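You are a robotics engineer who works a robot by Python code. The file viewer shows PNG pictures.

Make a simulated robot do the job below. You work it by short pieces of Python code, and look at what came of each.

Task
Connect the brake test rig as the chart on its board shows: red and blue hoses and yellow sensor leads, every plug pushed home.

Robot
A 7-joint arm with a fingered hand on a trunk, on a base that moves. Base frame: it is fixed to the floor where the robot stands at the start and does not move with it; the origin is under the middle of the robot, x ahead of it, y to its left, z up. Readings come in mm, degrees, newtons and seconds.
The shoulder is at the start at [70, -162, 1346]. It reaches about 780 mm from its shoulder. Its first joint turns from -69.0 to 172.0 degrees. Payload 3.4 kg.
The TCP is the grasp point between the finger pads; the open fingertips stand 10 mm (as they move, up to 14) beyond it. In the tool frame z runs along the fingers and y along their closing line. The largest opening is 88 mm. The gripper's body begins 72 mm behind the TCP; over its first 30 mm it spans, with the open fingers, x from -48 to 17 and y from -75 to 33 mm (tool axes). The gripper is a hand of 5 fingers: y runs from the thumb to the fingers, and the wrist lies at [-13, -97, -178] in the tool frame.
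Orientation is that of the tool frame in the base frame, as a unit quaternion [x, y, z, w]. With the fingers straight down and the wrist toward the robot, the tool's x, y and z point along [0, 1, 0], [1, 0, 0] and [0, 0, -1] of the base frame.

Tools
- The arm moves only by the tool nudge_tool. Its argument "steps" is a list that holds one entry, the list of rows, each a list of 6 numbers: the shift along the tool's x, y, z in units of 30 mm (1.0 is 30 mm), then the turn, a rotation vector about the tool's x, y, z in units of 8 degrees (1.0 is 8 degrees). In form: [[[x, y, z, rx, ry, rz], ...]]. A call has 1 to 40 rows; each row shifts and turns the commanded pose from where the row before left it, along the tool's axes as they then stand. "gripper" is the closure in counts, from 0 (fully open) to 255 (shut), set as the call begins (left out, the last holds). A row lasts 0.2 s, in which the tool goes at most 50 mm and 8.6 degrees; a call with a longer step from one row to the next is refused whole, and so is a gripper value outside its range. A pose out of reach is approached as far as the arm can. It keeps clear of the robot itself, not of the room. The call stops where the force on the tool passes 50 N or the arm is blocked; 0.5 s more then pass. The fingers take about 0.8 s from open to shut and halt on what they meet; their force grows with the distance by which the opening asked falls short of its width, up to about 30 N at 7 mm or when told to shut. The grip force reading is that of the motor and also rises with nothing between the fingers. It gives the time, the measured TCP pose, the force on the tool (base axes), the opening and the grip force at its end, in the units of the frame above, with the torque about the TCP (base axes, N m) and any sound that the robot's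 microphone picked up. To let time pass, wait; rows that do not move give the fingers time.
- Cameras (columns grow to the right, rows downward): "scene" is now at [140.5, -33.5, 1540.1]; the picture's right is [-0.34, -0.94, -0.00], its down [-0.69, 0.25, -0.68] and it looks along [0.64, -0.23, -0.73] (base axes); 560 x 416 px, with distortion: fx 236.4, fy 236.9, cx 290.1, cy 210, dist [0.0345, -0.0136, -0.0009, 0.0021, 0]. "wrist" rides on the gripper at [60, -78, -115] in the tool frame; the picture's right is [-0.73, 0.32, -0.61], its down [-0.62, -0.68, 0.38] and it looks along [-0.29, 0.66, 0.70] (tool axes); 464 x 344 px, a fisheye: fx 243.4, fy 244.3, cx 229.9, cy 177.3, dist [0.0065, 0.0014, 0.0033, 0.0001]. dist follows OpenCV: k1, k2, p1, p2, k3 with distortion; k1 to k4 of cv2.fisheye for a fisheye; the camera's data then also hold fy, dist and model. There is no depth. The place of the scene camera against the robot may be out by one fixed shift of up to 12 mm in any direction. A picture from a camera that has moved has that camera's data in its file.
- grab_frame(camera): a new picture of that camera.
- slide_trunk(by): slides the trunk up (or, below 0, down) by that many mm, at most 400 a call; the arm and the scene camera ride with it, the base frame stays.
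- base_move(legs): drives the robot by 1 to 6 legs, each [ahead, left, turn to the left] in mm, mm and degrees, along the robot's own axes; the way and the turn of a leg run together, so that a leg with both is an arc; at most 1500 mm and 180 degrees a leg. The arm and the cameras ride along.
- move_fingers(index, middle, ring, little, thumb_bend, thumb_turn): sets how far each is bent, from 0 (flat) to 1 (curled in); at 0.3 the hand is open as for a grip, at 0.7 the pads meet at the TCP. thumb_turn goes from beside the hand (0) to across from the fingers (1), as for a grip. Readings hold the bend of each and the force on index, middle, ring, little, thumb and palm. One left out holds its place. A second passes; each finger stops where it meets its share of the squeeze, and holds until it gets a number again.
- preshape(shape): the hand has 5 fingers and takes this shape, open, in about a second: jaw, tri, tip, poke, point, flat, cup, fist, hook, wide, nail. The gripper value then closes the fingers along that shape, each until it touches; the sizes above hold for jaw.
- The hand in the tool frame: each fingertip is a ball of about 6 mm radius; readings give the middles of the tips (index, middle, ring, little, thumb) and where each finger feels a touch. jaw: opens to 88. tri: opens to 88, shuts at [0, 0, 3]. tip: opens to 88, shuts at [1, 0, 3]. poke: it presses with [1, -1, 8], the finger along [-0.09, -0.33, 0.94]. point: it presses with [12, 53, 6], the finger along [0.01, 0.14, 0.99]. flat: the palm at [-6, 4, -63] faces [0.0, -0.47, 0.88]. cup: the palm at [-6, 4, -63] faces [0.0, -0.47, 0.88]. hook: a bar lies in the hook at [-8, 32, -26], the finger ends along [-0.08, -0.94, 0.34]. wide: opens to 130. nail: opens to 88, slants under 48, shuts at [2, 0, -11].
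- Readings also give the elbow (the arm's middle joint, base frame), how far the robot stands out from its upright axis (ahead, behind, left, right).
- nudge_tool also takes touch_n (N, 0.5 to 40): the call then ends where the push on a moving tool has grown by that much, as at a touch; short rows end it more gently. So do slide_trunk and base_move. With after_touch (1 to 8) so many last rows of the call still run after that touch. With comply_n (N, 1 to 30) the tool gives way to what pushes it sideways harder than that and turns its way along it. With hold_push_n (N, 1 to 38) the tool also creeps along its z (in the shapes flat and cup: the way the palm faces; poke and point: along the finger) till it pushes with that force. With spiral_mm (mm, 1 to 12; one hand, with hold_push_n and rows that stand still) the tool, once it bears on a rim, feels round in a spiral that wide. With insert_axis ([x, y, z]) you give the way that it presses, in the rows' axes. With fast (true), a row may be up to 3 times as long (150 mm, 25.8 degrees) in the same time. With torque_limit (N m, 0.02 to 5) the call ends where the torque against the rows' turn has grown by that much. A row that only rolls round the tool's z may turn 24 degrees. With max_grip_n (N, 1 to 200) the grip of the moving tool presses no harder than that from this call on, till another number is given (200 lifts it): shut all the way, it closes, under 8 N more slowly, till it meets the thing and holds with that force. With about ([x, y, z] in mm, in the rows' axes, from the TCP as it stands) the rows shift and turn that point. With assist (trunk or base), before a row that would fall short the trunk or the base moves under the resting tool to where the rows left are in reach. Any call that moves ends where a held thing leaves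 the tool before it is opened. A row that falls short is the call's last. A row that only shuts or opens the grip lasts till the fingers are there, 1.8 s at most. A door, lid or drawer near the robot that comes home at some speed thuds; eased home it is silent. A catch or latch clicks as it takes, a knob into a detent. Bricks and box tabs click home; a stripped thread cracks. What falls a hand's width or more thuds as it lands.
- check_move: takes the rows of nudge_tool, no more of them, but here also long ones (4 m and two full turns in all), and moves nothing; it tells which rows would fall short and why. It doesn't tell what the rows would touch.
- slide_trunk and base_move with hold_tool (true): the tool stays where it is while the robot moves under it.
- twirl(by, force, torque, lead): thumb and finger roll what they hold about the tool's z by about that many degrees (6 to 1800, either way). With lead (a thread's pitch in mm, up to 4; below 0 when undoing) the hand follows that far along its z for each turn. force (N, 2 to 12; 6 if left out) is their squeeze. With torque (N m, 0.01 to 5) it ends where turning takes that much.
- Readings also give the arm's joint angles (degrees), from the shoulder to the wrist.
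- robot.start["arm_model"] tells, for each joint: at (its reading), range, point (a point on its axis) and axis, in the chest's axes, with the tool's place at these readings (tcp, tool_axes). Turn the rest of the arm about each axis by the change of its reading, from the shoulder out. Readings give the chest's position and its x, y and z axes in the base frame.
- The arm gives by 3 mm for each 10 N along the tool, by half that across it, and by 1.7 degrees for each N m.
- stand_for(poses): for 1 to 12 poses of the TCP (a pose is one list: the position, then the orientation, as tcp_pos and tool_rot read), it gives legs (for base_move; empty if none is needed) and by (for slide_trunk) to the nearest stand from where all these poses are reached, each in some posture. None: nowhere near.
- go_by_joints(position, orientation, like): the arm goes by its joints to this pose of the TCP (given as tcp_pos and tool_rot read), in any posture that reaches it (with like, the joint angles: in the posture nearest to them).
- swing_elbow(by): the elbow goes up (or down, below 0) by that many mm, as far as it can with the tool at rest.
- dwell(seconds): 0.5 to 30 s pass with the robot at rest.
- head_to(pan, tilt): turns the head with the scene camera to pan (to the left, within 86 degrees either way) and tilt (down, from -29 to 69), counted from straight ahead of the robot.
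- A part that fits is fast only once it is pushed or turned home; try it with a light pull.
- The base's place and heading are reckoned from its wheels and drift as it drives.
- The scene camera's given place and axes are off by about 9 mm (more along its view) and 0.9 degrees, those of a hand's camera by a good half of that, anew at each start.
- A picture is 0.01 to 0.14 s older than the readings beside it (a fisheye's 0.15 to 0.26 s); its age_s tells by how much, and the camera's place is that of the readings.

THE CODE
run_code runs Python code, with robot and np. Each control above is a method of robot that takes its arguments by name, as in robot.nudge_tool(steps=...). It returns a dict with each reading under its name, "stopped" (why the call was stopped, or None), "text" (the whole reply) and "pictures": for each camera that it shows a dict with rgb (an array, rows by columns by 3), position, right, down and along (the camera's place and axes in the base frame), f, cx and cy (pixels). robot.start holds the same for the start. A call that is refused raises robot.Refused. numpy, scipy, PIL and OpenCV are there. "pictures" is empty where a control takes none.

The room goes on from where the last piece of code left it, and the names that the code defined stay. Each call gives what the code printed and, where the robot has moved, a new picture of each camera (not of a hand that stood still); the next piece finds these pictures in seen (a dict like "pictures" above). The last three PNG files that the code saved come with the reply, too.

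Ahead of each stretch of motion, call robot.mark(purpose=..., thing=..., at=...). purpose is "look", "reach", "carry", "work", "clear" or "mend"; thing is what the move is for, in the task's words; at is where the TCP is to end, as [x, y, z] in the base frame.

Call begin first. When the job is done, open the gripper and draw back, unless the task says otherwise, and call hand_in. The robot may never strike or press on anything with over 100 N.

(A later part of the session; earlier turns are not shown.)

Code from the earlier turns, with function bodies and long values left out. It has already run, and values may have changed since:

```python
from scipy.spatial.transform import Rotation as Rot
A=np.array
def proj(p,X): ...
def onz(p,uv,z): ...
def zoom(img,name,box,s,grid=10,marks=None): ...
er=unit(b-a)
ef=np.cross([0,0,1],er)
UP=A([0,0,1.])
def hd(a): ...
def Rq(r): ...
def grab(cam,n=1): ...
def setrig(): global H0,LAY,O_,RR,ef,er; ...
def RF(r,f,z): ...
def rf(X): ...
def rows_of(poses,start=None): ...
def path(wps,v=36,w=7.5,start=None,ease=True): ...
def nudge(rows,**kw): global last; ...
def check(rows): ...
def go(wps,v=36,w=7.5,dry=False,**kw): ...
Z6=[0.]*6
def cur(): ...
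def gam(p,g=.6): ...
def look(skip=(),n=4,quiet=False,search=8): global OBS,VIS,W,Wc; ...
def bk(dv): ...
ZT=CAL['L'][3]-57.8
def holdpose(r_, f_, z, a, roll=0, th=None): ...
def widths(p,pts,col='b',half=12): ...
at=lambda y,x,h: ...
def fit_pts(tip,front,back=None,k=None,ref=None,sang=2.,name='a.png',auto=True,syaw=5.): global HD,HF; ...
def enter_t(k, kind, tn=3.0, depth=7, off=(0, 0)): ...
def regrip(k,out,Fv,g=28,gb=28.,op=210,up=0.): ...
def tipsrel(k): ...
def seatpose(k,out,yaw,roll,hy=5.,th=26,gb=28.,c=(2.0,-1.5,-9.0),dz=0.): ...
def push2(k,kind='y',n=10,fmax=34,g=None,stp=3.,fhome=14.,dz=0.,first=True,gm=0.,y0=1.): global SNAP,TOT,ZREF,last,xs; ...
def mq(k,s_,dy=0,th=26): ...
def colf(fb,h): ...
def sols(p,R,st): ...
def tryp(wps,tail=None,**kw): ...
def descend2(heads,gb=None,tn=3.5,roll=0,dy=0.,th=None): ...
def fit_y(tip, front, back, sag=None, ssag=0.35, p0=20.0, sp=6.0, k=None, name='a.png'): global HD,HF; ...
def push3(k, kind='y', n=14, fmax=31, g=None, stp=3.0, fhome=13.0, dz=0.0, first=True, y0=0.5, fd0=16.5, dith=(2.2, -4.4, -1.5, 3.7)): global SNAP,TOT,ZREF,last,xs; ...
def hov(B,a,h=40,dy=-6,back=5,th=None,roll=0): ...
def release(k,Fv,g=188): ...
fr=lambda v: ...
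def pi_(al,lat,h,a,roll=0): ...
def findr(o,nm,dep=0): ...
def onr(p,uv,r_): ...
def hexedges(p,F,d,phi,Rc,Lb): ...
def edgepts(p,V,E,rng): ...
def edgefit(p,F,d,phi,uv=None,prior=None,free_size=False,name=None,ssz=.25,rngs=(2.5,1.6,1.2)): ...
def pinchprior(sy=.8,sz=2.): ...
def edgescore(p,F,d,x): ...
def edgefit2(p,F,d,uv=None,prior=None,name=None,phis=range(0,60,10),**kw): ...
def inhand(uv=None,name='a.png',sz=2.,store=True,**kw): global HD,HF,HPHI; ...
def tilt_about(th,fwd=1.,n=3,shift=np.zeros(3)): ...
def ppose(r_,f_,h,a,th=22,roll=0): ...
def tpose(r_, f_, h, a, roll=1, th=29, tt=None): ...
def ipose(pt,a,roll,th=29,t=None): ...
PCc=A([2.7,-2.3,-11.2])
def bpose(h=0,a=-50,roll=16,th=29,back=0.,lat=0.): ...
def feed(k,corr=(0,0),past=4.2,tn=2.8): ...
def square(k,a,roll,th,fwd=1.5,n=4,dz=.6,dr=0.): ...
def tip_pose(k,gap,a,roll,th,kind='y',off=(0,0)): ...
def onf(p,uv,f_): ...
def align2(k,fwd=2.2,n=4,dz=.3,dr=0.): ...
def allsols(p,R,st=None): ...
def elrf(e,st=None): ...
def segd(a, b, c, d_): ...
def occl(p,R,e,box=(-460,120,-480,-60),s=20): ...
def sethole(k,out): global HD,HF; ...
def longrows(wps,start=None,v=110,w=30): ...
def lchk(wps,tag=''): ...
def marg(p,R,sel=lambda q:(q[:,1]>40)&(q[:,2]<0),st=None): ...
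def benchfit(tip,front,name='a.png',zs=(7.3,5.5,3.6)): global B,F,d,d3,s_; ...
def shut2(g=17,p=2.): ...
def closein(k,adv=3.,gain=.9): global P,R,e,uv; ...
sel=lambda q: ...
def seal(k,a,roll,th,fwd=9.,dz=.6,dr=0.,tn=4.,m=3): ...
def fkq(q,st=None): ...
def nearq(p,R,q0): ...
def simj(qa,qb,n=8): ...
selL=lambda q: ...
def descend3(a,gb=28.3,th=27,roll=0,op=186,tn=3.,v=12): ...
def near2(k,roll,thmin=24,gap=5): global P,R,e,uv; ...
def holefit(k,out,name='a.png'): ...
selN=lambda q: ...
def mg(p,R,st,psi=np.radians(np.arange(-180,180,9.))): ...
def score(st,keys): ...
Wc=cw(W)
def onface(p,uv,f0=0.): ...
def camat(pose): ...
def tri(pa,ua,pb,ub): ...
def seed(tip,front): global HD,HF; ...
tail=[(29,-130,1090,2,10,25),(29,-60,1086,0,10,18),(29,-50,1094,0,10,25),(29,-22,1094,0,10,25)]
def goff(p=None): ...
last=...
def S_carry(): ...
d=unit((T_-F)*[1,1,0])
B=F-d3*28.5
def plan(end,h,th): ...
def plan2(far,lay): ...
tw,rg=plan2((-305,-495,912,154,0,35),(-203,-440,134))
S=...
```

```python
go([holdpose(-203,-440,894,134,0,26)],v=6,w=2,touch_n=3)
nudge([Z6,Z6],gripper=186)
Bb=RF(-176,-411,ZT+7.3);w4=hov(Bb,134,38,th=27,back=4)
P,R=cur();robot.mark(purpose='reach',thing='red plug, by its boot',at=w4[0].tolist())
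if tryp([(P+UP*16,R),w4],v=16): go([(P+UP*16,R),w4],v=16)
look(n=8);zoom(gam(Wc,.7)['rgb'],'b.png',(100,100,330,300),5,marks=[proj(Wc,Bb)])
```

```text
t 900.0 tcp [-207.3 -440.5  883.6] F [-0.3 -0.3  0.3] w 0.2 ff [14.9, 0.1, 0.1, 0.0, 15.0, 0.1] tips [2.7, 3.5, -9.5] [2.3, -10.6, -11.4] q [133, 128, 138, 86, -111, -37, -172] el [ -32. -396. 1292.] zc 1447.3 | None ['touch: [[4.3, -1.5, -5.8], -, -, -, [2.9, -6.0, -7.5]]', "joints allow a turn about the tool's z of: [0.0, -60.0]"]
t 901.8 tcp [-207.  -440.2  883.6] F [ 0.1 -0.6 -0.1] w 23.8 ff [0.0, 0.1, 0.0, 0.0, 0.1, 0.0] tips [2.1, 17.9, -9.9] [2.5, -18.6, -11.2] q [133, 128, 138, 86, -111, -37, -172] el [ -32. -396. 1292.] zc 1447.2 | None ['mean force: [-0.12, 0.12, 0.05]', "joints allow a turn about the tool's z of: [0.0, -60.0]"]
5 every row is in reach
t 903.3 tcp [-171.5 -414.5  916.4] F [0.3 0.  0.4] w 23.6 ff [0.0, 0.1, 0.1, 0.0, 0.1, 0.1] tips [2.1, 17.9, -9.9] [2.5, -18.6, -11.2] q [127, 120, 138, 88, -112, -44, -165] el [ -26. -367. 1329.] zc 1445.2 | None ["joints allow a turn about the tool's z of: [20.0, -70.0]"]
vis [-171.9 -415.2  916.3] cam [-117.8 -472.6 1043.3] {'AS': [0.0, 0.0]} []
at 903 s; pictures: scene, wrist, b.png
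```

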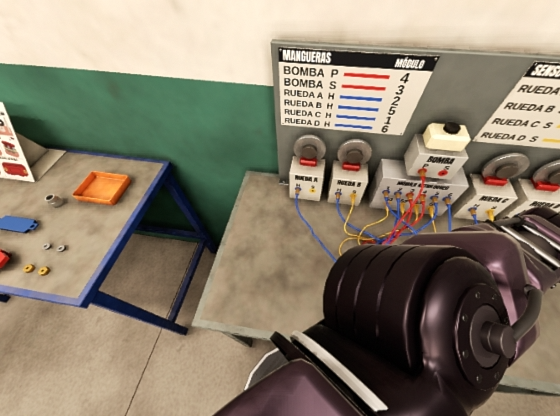

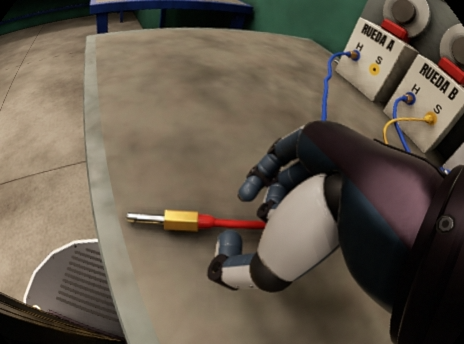

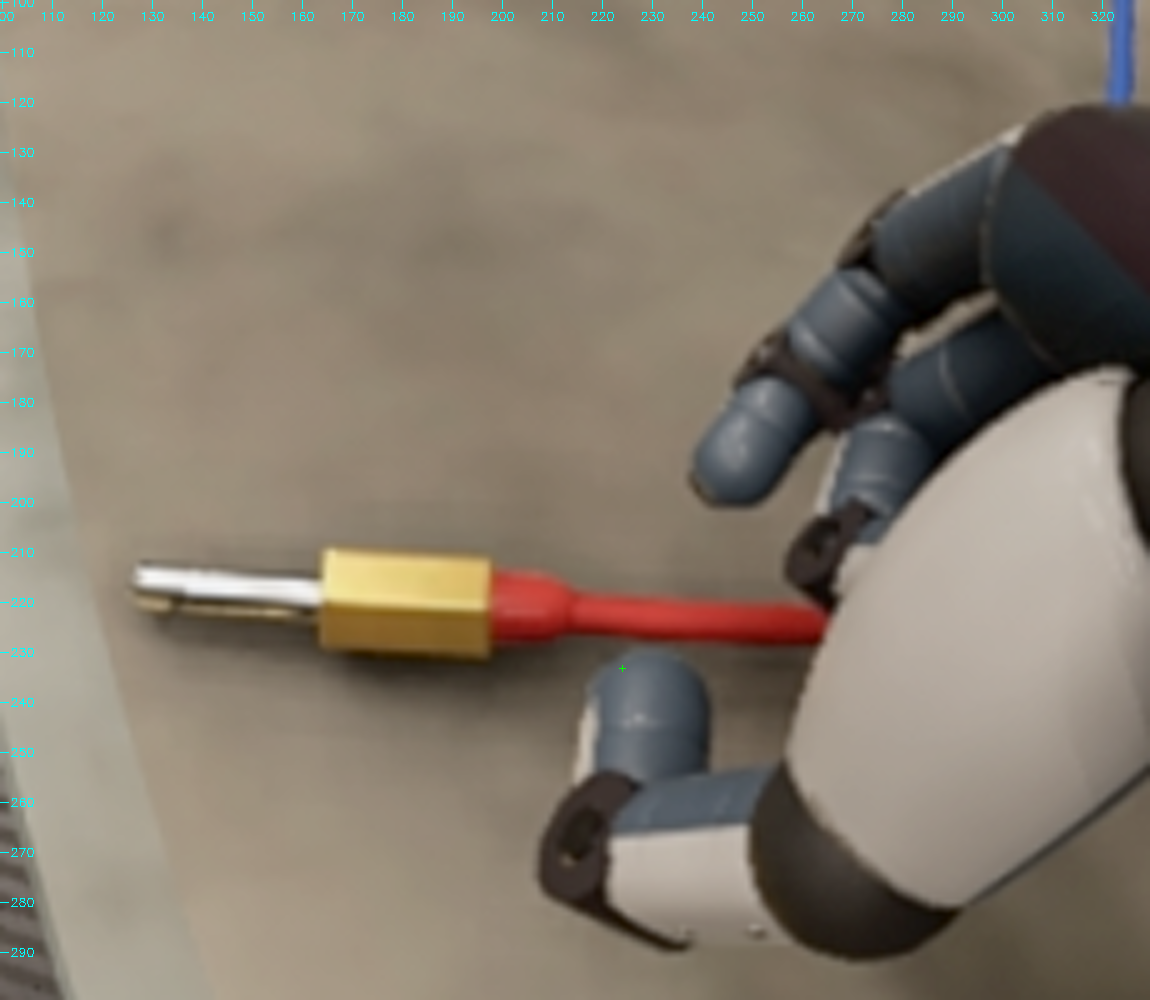

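```python
benchfit((129.5,217),(165,219.5),name='a.png')
for z in(7,5):
    T=onz(Wc,A([129.8,217.]),ZT+z);F_=onz(Wc,A([165,219.5]),ZT+7);Rr=onz(Wc,A([197,221.]),ZT+7);dd=(T-F_)@RR;d2=(F_-Rr)@RR
    print(z,rf(F_),np.linalg.norm(T-F_),np.linalg.norm(F_-Rr),np.degrees(np.arctan2(-dd[0],dd[1])),np.degrees(np.arctan2(-d2[0],d2[1])))
a_=np.degrees(np.arctan2(-(d@er),d@ef));b=rf(B)
carS=[holdpose(*c) for c in[(b[0]-2,b[1]-2,912,a_-6,0,30),(-135,-400,950,118,0,34),(-45,-325,990,68,2,35),(20,-220,1045,22,6,32)]+tail]
lchk([bpose(20,a_,0,26),bpose(0,a_,0,26)]+carS)
```

```text
F [-200.5 -447.1  888.1] pitch -6.4 heading 155.2 [64.4  7.7 23.4 27. ] [0.1 0.3 0.4 0.7 1.1] B [-188.6 -421.4  891.3] h 10.5
7 [-200.4 -447.3  887.8] 25.923998074757243 23.296662251828195 158.1653029359131 158.62643110062314
5 [-200.4 -447.3  887.8] 26.44868444845482 23.296662251828195 155.76037046867668 158.62643110062314
 13 every row is in reach
at 903 s; pictures: scene, wrist, a.png
```

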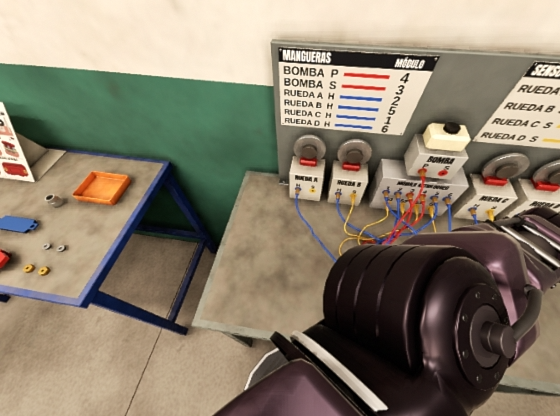

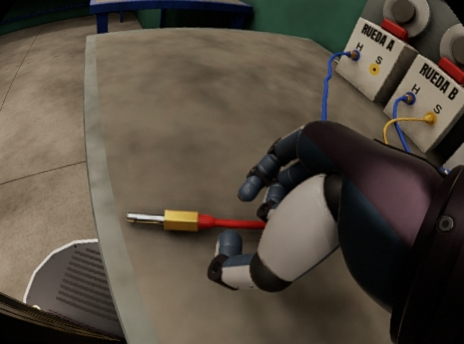

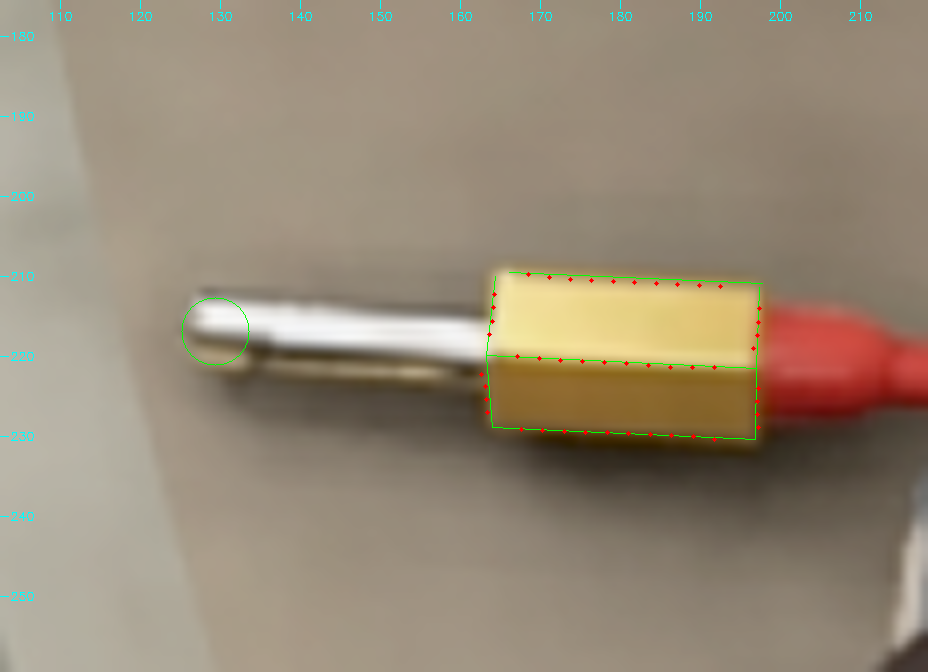

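```python
F=RF(-200.4,-447.3,ZT+7.2);d=hd(158.3);d3=d;s_=np.cross(d,UP);B=F-d*28.5
pg=bpose(.5,157,0,26.5,back=.3,lat=-.5);b=rf(B)
carS=[holdpose(*c) for c in[(b[0]-2,b[1]-2,912,151,0,30),(-135,-400,950,118,0,34),(-45,-325,990,68,2,35),(20,-220,1045,22,6,32)]+tail]
ps=path([(pg[0]+UP*16,pg[1])],v=12,w=5,ease=False)+[(pg[0]+UP*h,pg[1]) for h in(9,4,1.5,0)]
t=check(rows_of(ps));print(t[:100]);lchk([pg]+carS)
if t.startswith('every'): nudge(rows_of(ps),touch_n=3.5)
look(n=6);P,R=cur();v=P+R@PCc-B;print('pinch - boot: back %.1f lat %.1f up %.1f'%(-(v@d),v@s_,v[2]))
zoom(gam(Wc,.7)['rgb'],'b.png',(130,140,300,270),6,marks=[(193,194.5),(231,210),proj(Wc,F),proj(Wc,F-d3*23.4),proj(Wc,F+d3*27)])
```

```text
every row is in reach
fingertips at the last pose, as now bent (base frame): [[579.0, 63.0, 886.0], 
 12 every row is in reach
t 906.0 tcp [-192.8 -421.7  876.6] F [-0.5 -0.2  1.2] w 23.6 ff [0.8, 0.0, 0.1, 0.0, 0.0, 0.0] tips [2.1, 17.9, -9.9] [2.5, -18.6, -11.2] q [148, 119, 121, 78, -133, -38, -158] el [ -64. -346. 1292.] zc 1445.1 | None ['touch: [[-2.3, 13.7, -5.3], -, -, -, -]', "joints allow a turn about the tool's z of: [20.0, -40.0]"]
vis [-193.  -422.   876.7] cam [-121.5 -454.9 1003.8] {} []
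pinch - boot: back 0.3 lat 0.1 up -0.1
at 906 s; pictures: scene, wrist, b.png
```

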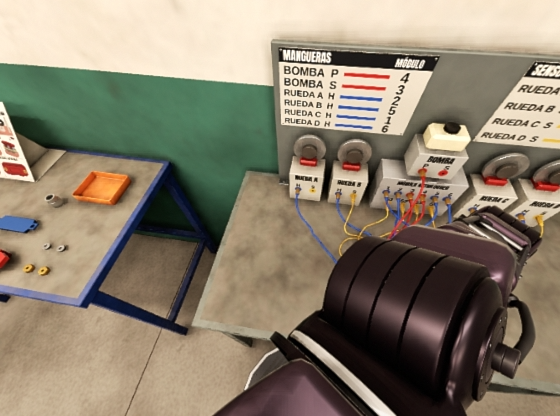

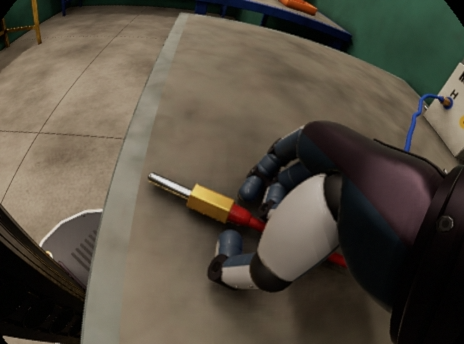

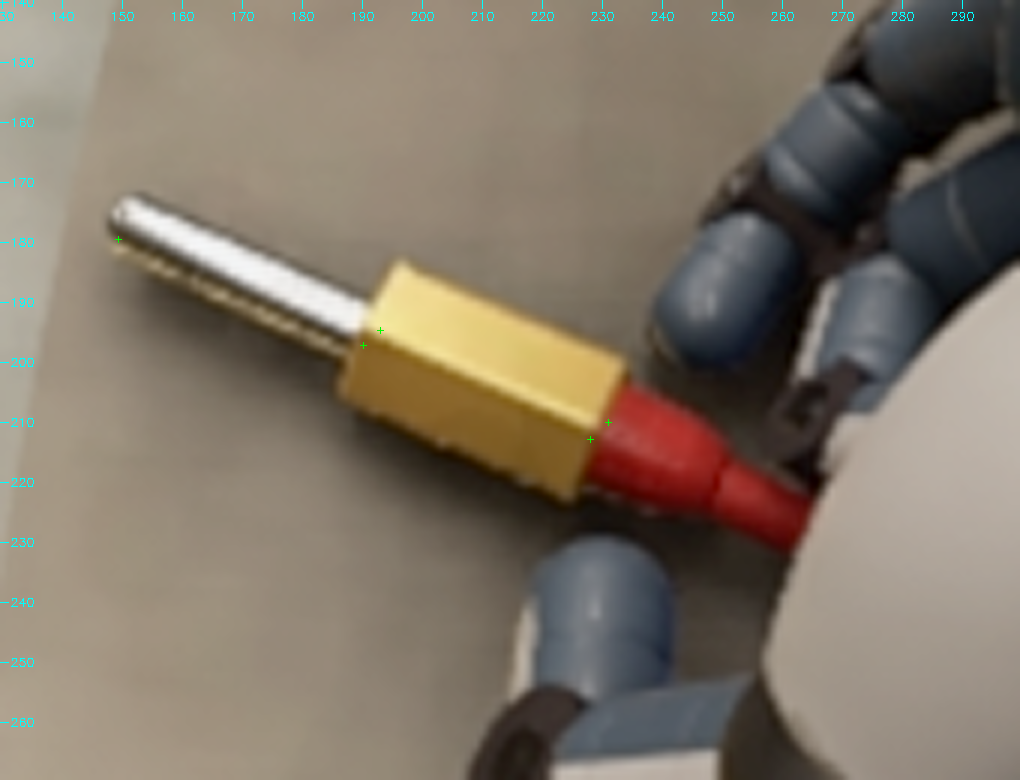

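```python
z0=last['tcp_pos'][2];P,R=cur();HF=R.T@(F-P);HD=R.T@d3
nudge([bk(UP*.5)]+[Z6]*6,gripper=255,max_grip_n=17);goff();print('rose',last['tcp_pos'][2]-z0)
look(n=8,quiet=True);zoom(gam(Wc,.7)['rgb'],'b.png',(130,140,300,270),6,marks=[(189.5,198),(231.5,212)])
```

```text
t 908.8 tcp [-192.6 -421.8  876.4] F [ 0.9  0.  -1.4] w 0.8 ff [9.4, 0.1, 0.0, 0.0, 9.5, 0.1] tips [2.7, 2.4, -9.8] [1.7, -13.8, -10.7] q [148, 119, 121, 78, -133, -38, -158] el [ -64. -346. 1292.] zc 1445.0 | None ['mean force: [0.03, 0.05, 0.17]', 'touch: [[4.1, 0.0, -10.6], -, -, -, [2.4, -9.7, -12.1]]', "joints allow a turn about the tool's z of: [20.0, -40.0]"]
contact toward palm: index 1.3 thumb 1.6
rose -0.20000000000004547
at 909 s; pictures: scene, wrist, b.png
```

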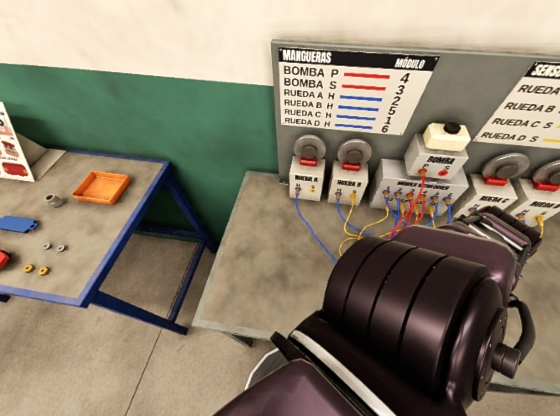

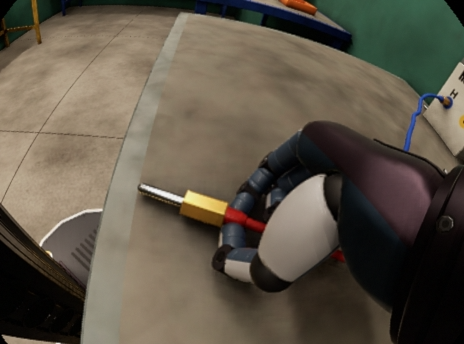

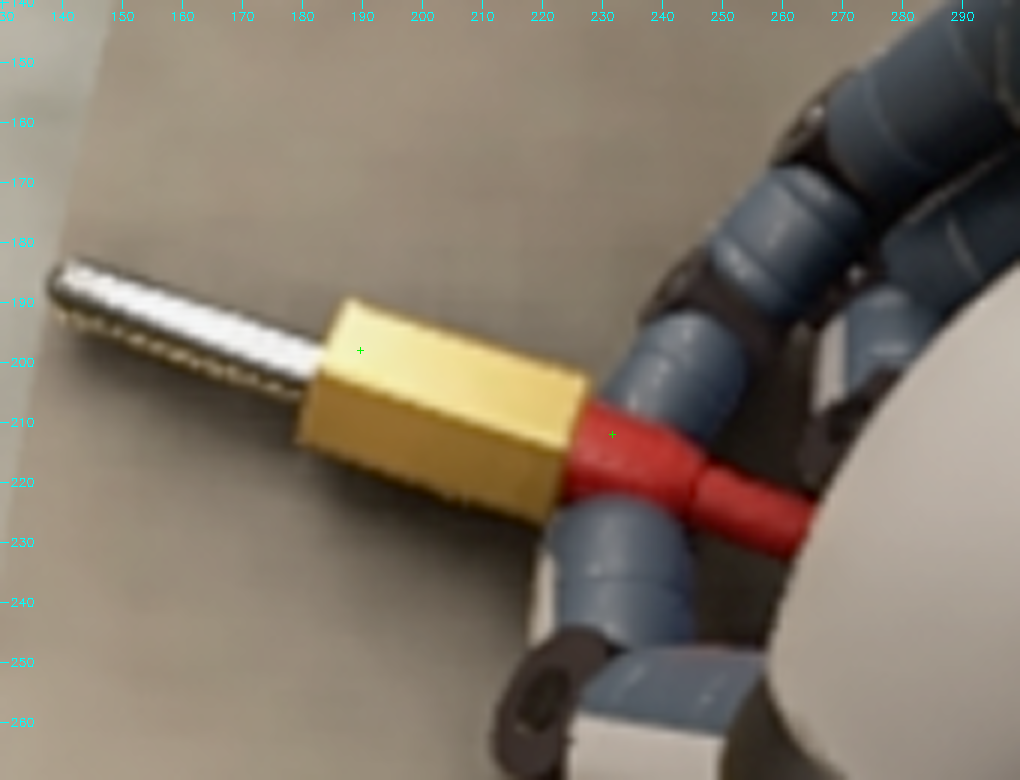

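```python
z0=last['tcp_pos'][2];robot.mark(purpose='mend',thing='grip on the red plug',at=(cur()[0]+UP*1.7).tolist())
nudge([Z6,Z6,bk(UP*1.3)],gripper=205);dz=last['tcp_pos'][2]-z0;print('rose',dz)
if dz<1.1: nudge([bk(UP*.7)]);dz=last['tcp_pos'][2]-z0;print('rose',dz)
if 1.1<=dz<2.9: nudge([Z6]*6,gripper=255,max_grip_n=17);goff()
look(n=8,quiet=True);zoom(gam(Wc,.7)['rgb'],'b.png',(130,140,300,270),6,marks=[(189.5,198),(231.5,212)])
```

```text
t 910.4 tcp [-192.6 -422.   877. ] F [ 0.1 -0.2  0.9] w 18.6 ff [0.0, 0.0, 0.1, 0.0, 0.0, 0.1] tips [2.7, 15.2, -11.5] [1.7, -16.3, -10.6] q [147, 119, 122, 78, -132, -38, -158] el [ -63. -346. 1294.] zc 1445.0 | None ["joints allow a turn about the tool's z of: [20.0, -40.0]"]
rose 0.6000000000000227
t 910.9 tcp [-192.1 -423.4  878.1] F [ 0.1 -0.2 -0.2] w 18.6 ff [0.0, 0.1, 0.0, 0.0, 0.0, 0.0] tips [2.7, 15.2, -11.5] [1.7, -16.3, -10.6] q [147, 119, 122, 78, -132, -38, -158] el [ -62. -340. 1292.] zc 1445.0 | None ["joints allow a turn about the tool's z of: [20.0, -40.0]"]
rose 1.7000000000000455
t 913.1 tcp [-192.  -423.4  878.1] F [0.1 0.3 1.1] w 4.3 ff [7.1, 0.1, 0.1, 0.0, 7.1, 0.0] tips [3.2, 5.8, -10.7] [1.8, -10.4, -11.3] q [147, 119, 122, 78, -132, -38, -158] el [ -62. -340. 1292.] zc 1445.0 | None ['mean force: [-0.04, 0.01, -0.12]', 'touch: [[2.9, 2.6, -8.8], -, -, -, [1.7, -6.7, -10.1]]', "joints allow a turn about the tool's z of: [20.0, -40.0]"]
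contact toward palm: index -1.8 thumb -1.1
at 913 s; pictures: scene, wrist, b.png
```

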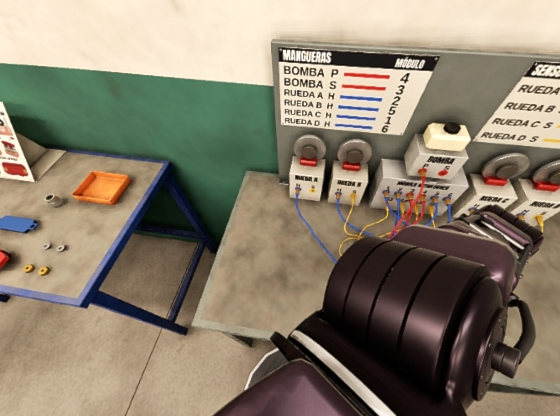

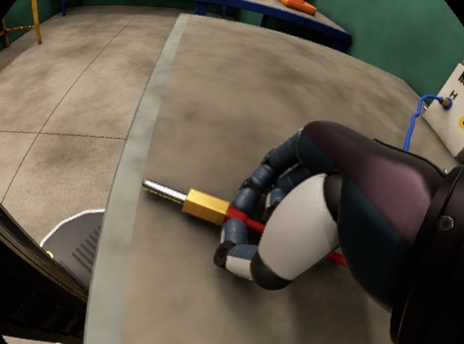

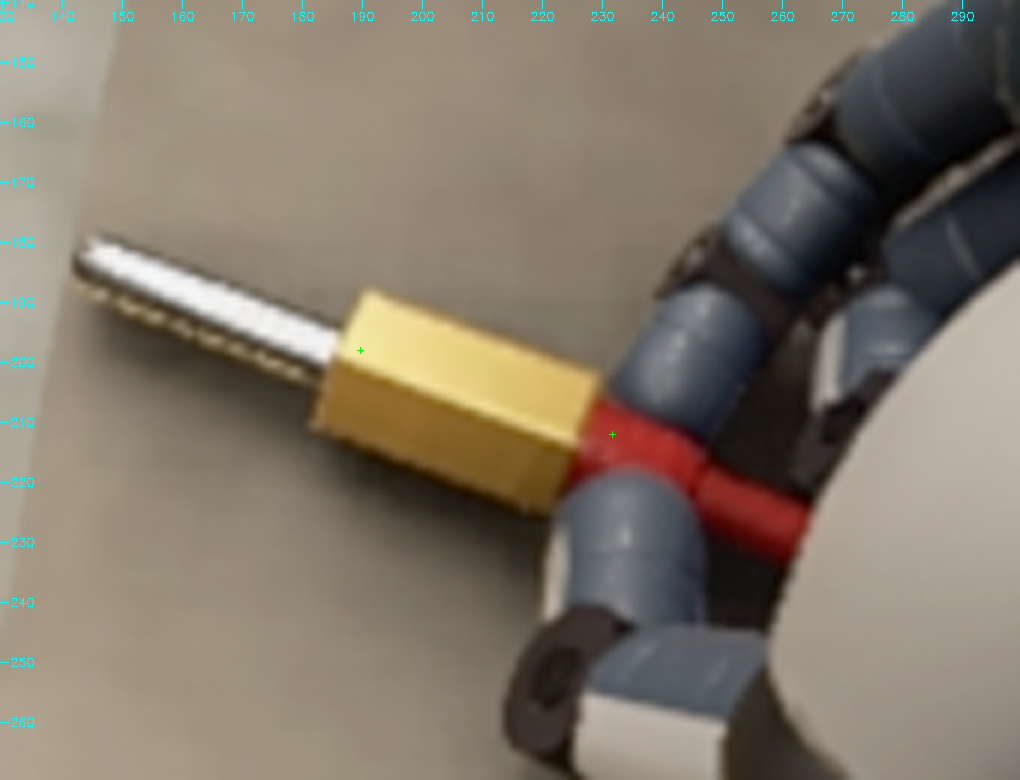

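```python
nudge([bk(-UP*.6)]+[Z6]*4,gripper=255,max_grip_n=18);goff()
look(n=8,quiet=True);zoom(gam(Wc,.7)['rgb'],'b.png',(130,140,300,270),6,marks=[(189.5,198),(231.5,212)])
```

```text
t 914.6 tcp [-191.1 -422.4  879.4] F [ 0.7  0.2 -0.4] w 2.7 ff [9.5, 0.0, 0.1, 0.0, 9.1, 0.1] tips [5.4, 6.3, -10.1] [1.8, -11.2, -11.2] q [147, 119, 121, 78, -132, -38, -158] el [ -61. -347. 1297.] zc 1445.0 | None ['mean force: [-0.44, 0.19, -0.17]', 'touch: [[5.1, 1.8, -8.3], -, -, -, [3.9, -6.8, -8.0]]', "joints allow a turn about the tool's z of: [20.0, -40.0]"]
contact toward palm: index -1.7 thumb -1.9
at 915 s; pictures: scene, wrist, b.png
```

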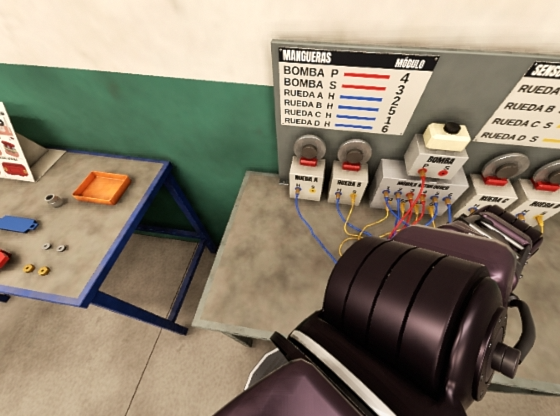

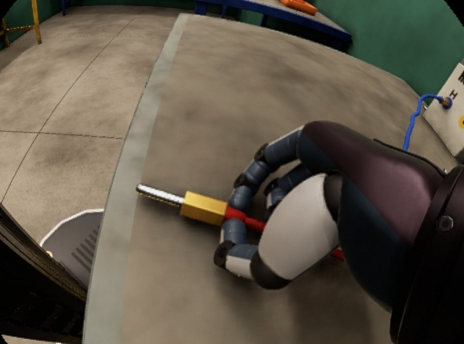

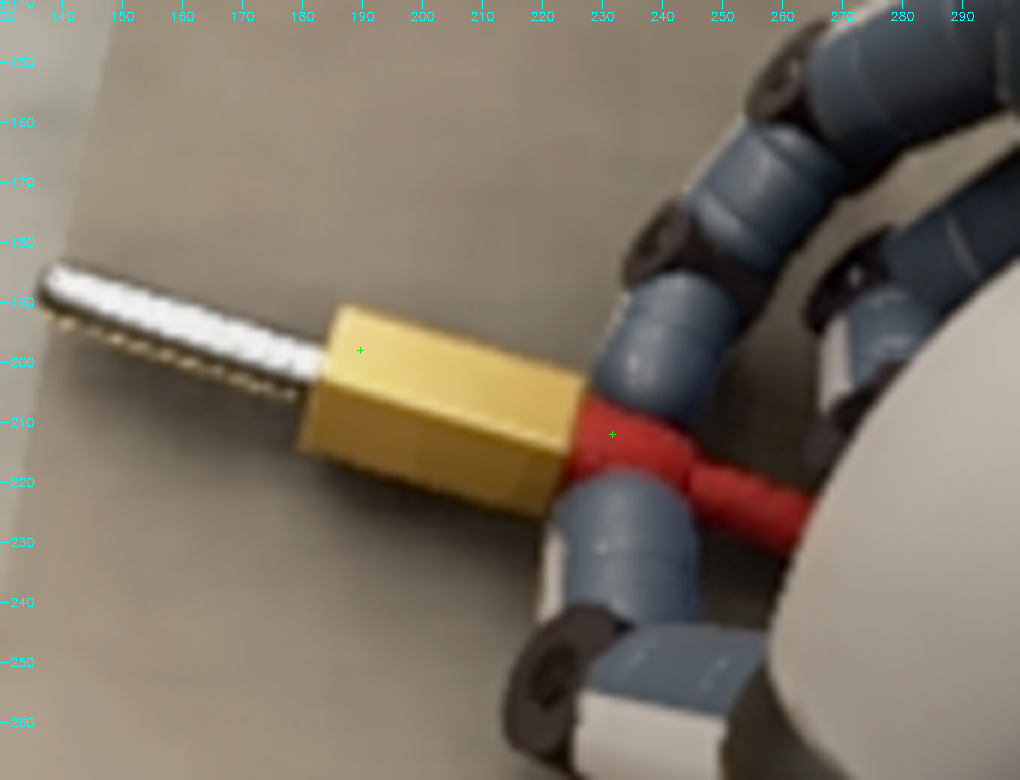

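```python
nudge([Z6,Z6,bk(-UP*1.3+d*1.8)],gripper=200)
look(n=8,quiet=True);print(last['tcp_pos'][2]);zoom(gam(Wc,.7)['rgb'],'b.png',(130,140,300,270),6,marks=[(193,194.5),(231,210)])
```

```text
t 916.3 tcp [-191.3 -424.8  876. ] F [ 0.9 -0.1 -0.6] w 19.6 ff [0.0, 0.0, 0.0, 0.0, 0.0, 0.0] tips [1.2, 16.2, -9.8] [1.0, -16.4, -12.1] q [147, 120, 121, 78, -133, -38, -158] el [ -62. -348. 1292.] zc 1445.0 | None ["joints allow a turn about the tool's z of: [20.0, -40.0]"]
876.0
at 916 s; pictures: scene, wrist, b.png
```

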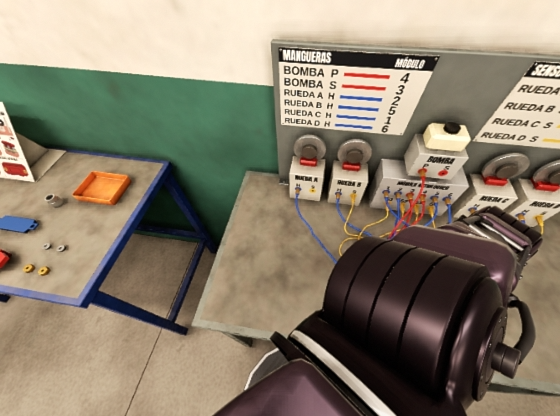

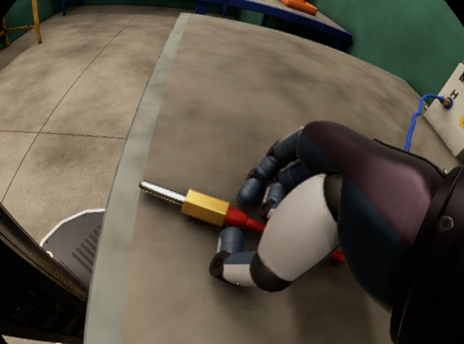

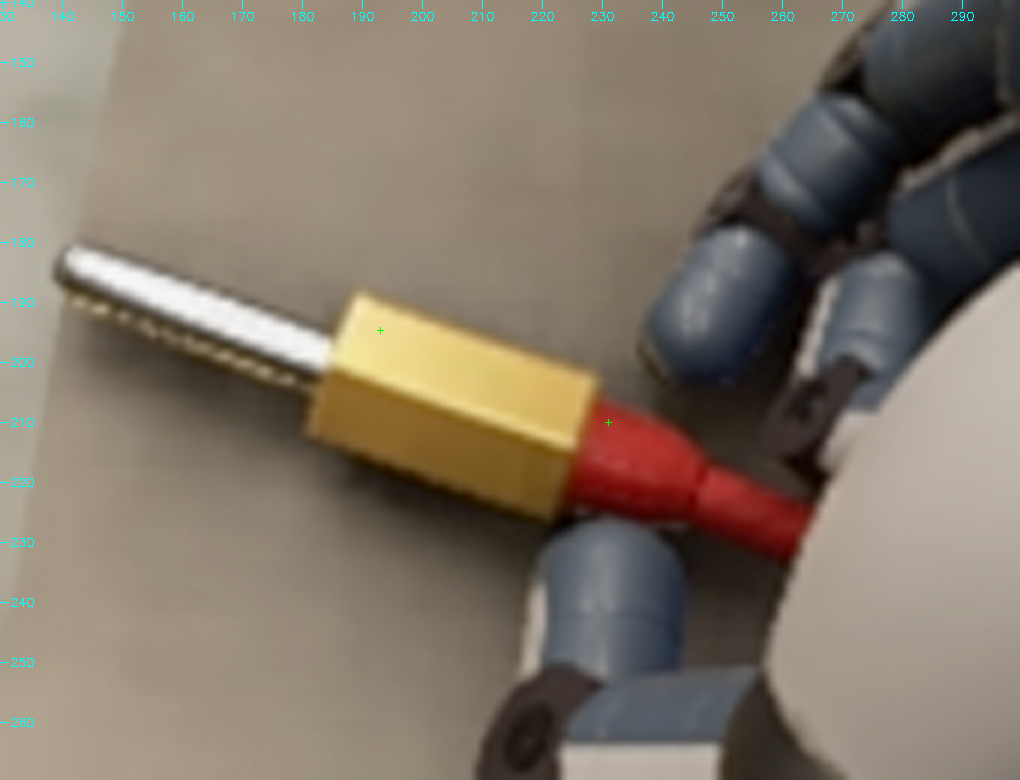

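```python
d=hd(161);s_=np.cross(d,UP)
nudge([bk(d*1.8-s_*.7+UP*.5),bk(d*1.6-s_*.6+UP*.4)])
look(n=8,quiet=True);print(last['tcp_pos'][2]);zoom(gam(Wc,.7)['rgb'],'b.png',(130,140,300,270),6,marks=[(193,194.5),(231,210)])
```

```text
t 917.0 tcp [-191.5 -428.   877.4] F [ 0.3 -0.1 -0.6] w 19.4 ff [0.1, 0.0, 0.0, 0.1, 0.0, 0.0] tips [1.2, 16.2, -9.8] [1.0, -16.4, -12.1] q [147, 120, 122, 78, -132, -38, -159] el [ -62. -349. 1293.] zc 1445.0 | None ["joints allow a turn about the tool's z of: [20.0, -40.0]"]
877.4
at 917 s; pictures: scene, wrist, b.png
```

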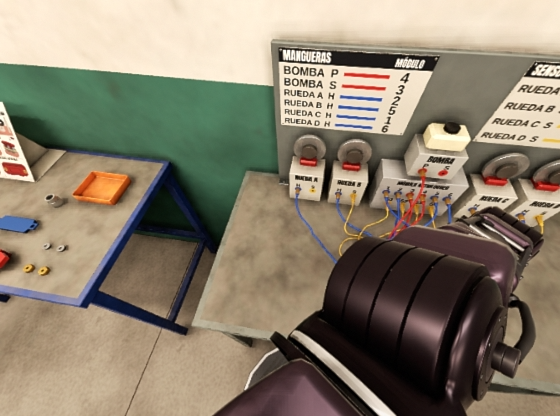

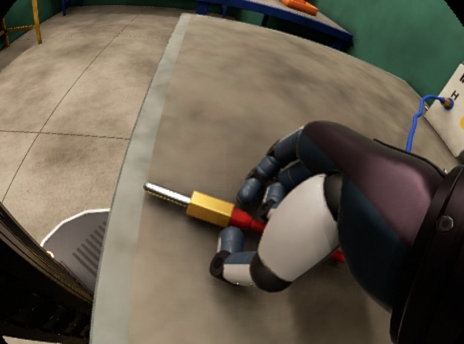

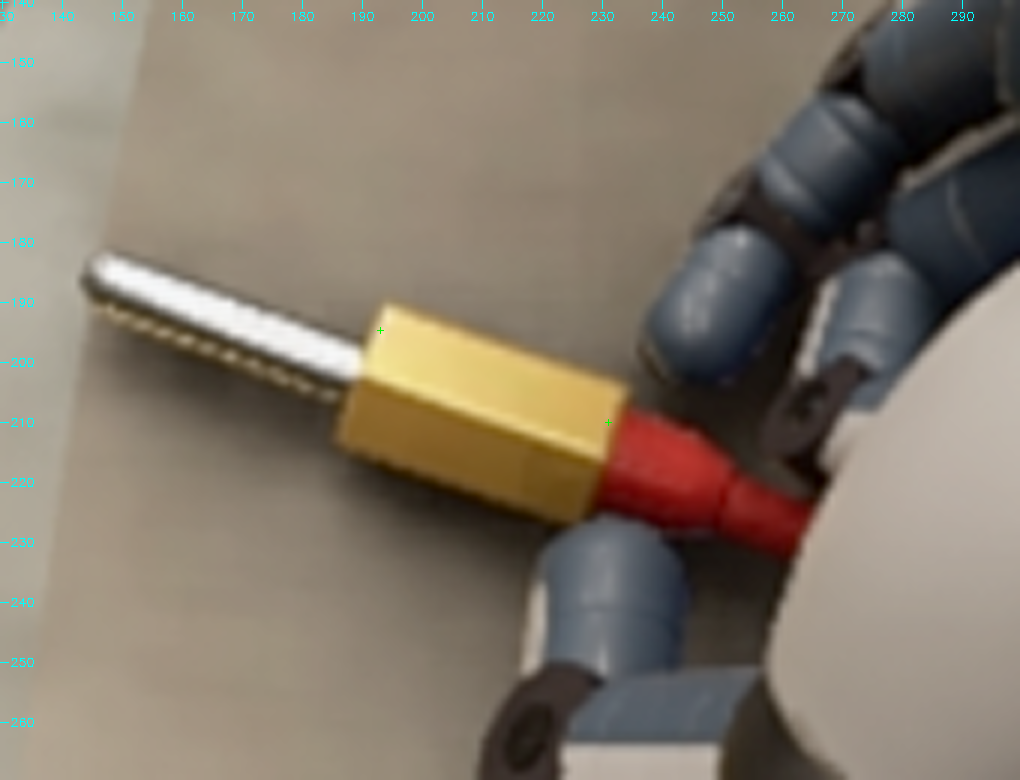

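```python
nudge([Z6]*6,gripper=255,max_grip_n=17);goff()
look(n=8,quiet=True);zoom(gam(Wc,.7)['rgb'],'b.png',(130,140,300,270),6,marks=[(189.5,198),(231.5,212)])
```

```text
t 918.8 tcp [-191.5 -428.   877.3] F [0.3 0.6 0.5] w 5.7 ff [8.2, 0.0, 0.1, 0.0, 7.9, 0.0] tips [2.5, 6.2, -10.6] [2.2, -11.2, -12.2] q [147, 120, 122, 78, -132, -38, -159] el [ -62. -349. 1293.] zc 1445.0 | None ['mean force: [0.15, -0.23, 0.19]', 'touch: [[4.6, 2.9, -10.1], -, -, -, [3.4, -7.0, -11.5]]', "joints allow a turn about the tool's z of: [20.0, -40.0]"]
contact toward palm: index 0.5 thumb -0.1
at 919 s; pictures: scene, wrist, b.png
```

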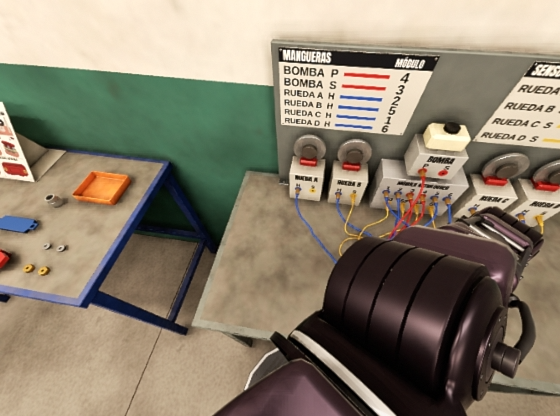

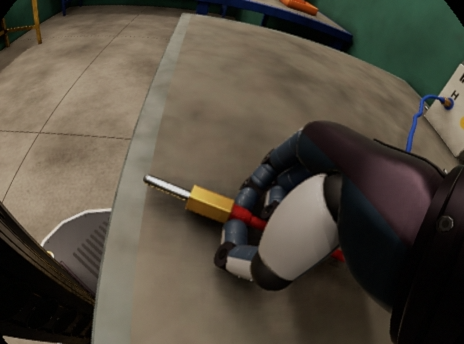

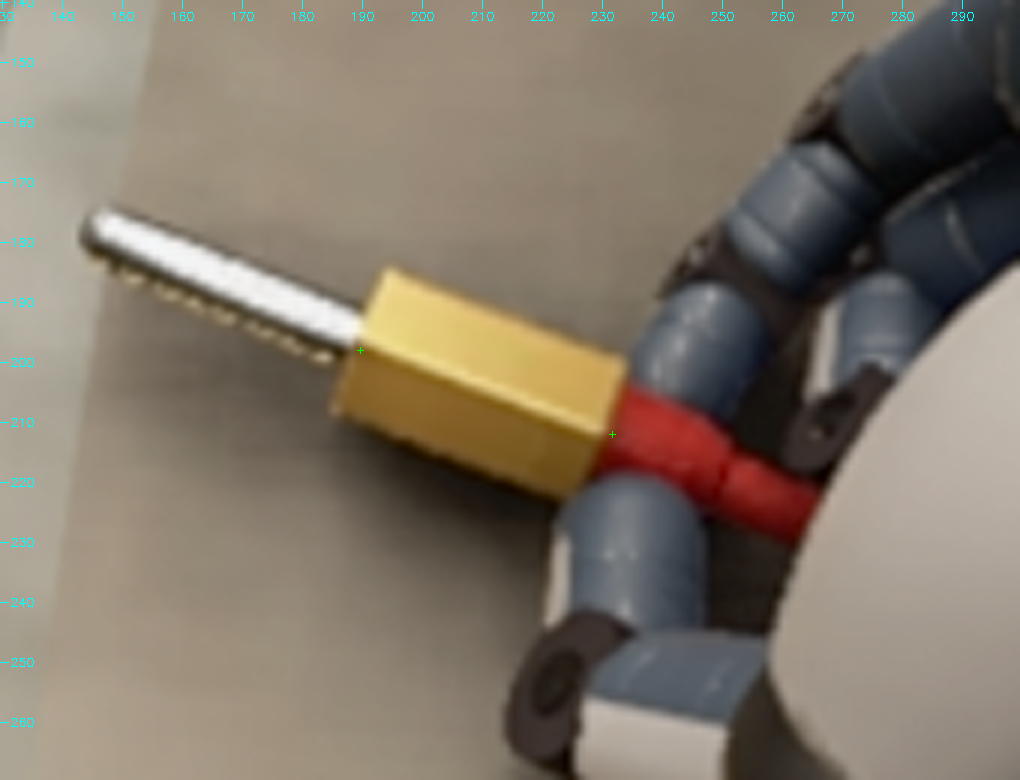

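```python
nudge([Z6]*3);goff()
if last['finger forces'][0]<12: nudge([Z6]*5,gripper=255,max_grip_n=18);goff()
look(n=8,quiet=True);zoom(gam(Wc,.7)['rgb'],'b.png',(130,140,300,270),6,marks=[(189.5,198),(231.5,212)])
```

```text
t 919.5 tcp [-191.5 -428.   877.3] F [-0.6 -0.   0.3] w 5.7 ff [8.1, 0.1, 0.1, 0.1, 8.0, 0.0] tips [2.5, 6.2, -10.6] [2.2, -11.2, -12.2] q [147, 120, 122, 78, -132, -38, -159] el [ -62. -349. 1293.] zc 1445.0 | None ['mean force: [-0.08, -0.33, -0.19]', 'touch: [[3.2, 3.5, -9.7], -, -, -, [2.9, -7.0, -10.9]]', "joints allow a turn about the tool's z of: [20.0, -40.0]"]
contact toward palm: index -0.5 thumb -0.9
t 920.6 tcp [-191.4 -427.9  877.4] F [ 0.5 -0.  -0.2] w 4.4 ff [8.9, 0.0, 0.0, 0.1, 9.3, 0.0] tips [7.3, 6.5, -10.7] [2.2, -11.2, -12.2] q [147, 120, 122, 78, -132, -38, -159] el [ -62. -349. 1293.] zc 1445.0 | None ['mean force: [0.48, -0.18, 0.18]', 'touch: [[6.5, 2.3, -10.5], -, -, -, [3.1, -7.2, -12.6]]', "joints allow a turn about the tool's z of: [20.0, -40.0]"]
contact toward palm: index -0.5 thumb 0.8
at 921 s; pictures: scene, wrist, b.png
```

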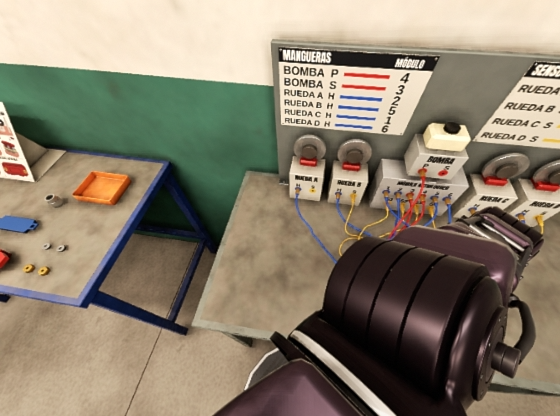

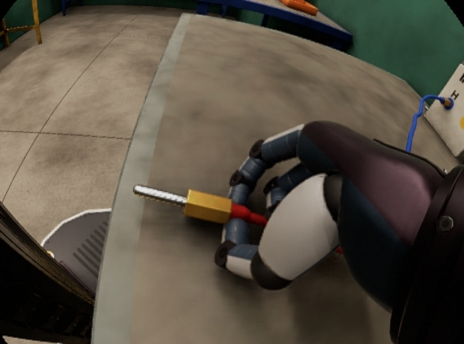

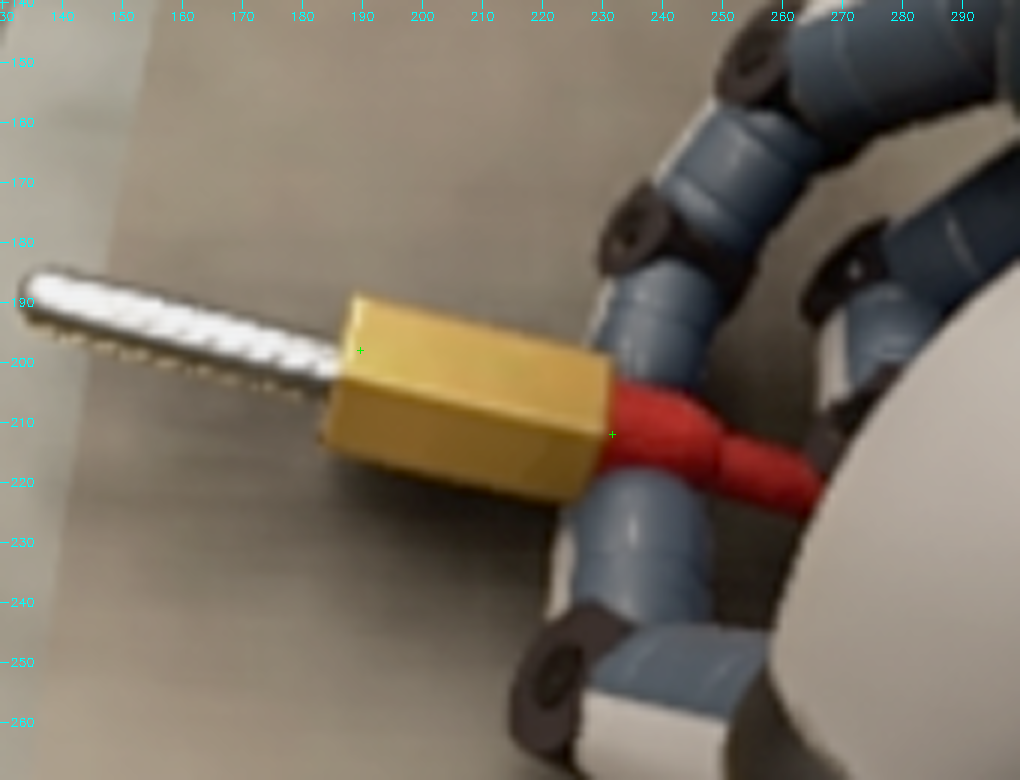

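```python
nudge([Z6,Z6,bk(-s_*2.2)],gripper=196)
look(n=8,quiet=True);print(last['tcp_pos'][2]);zoom(gam(Wc,.7)['rgb'],'b.png',(130,140,300,270),6,marks=[(193,194.5),(231,210)])
```

```text
t 922.1 tcp [-191.3 -429.5  877.9] F [ 0.2 -0.2  0.3] w 21.1 ff [0.0, 0.1, 0.0, 0.0, 0.1, 0.0] tips [2.3, 15.9, -10.8] [1.8, -16.4, -10.4] q [147, 120, 122, 78, -132, -38, -159] el [ -60. -349. 1291.] zc 1445.0 | None ["joints allow a turn about the tool's z of: [20.0, -40.0]"]
877.9
at 922 s; pictures: scene, wrist, b.png
```

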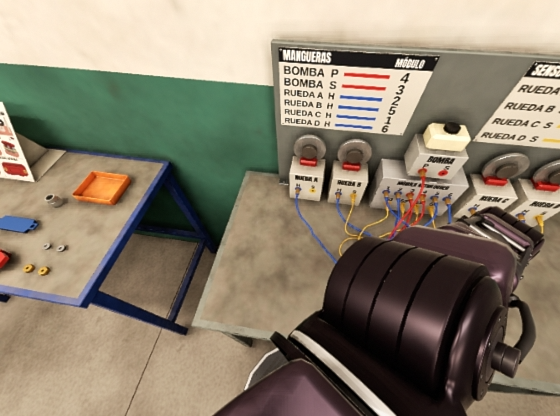

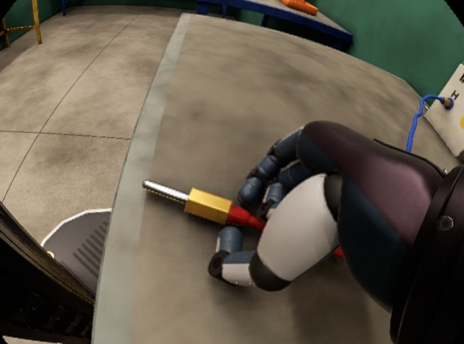

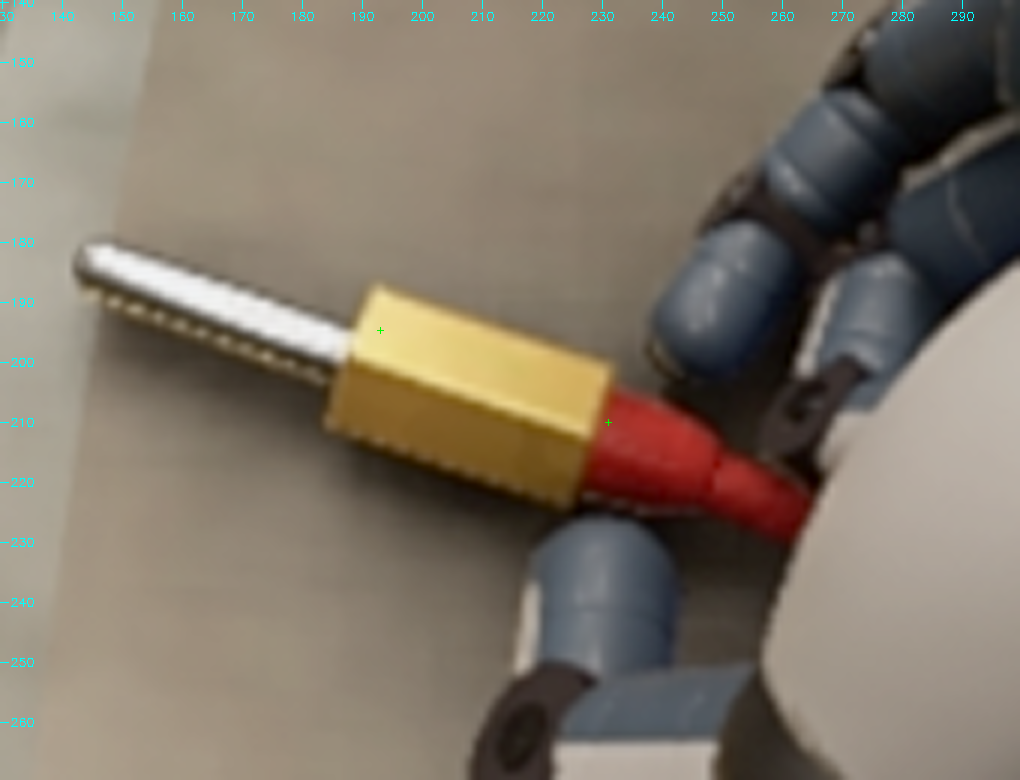

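```python
P,R=cur();c0=P+R@PCc;Rg=Rot.from_rotvec(UP*np.radians(3.5)).as_matrix()@R;c1=c0+d*.8-s_*2.4-UP*.2
nudge(rows_of([(c1-Rg@PCc,Rg)]))
look(n=8,quiet=True);print(last['tcp_pos'][2],(A(last['tcp_pos'])+Rq(last)@PCc)[2]);zoom(gam(Wc,.7)['rgb'],'b.png',(130,140,300,270),6,marks=[(193,194.5),(231,210)])
```

```text
t 922.9 tcp [-188.9 -431.3  876.4] F [ 0.1  0.2 -0.1] w 20.7 ff [0.0, 0.0, 0.1, 0.1, 0.0, 0.0] tips [2.3, 15.9, -10.8] [1.8, -16.4, -10.4] q [148, 119, 120, 78, -135, -37, -158] el [ -65. -345. 1292.] zc 1445.0 | None ["joints allow a turn about the tool's z of: [20.0, -40.0]"]
876.4 887.6541498984899
at 923 s; pictures: scene, wrist, b.png
```

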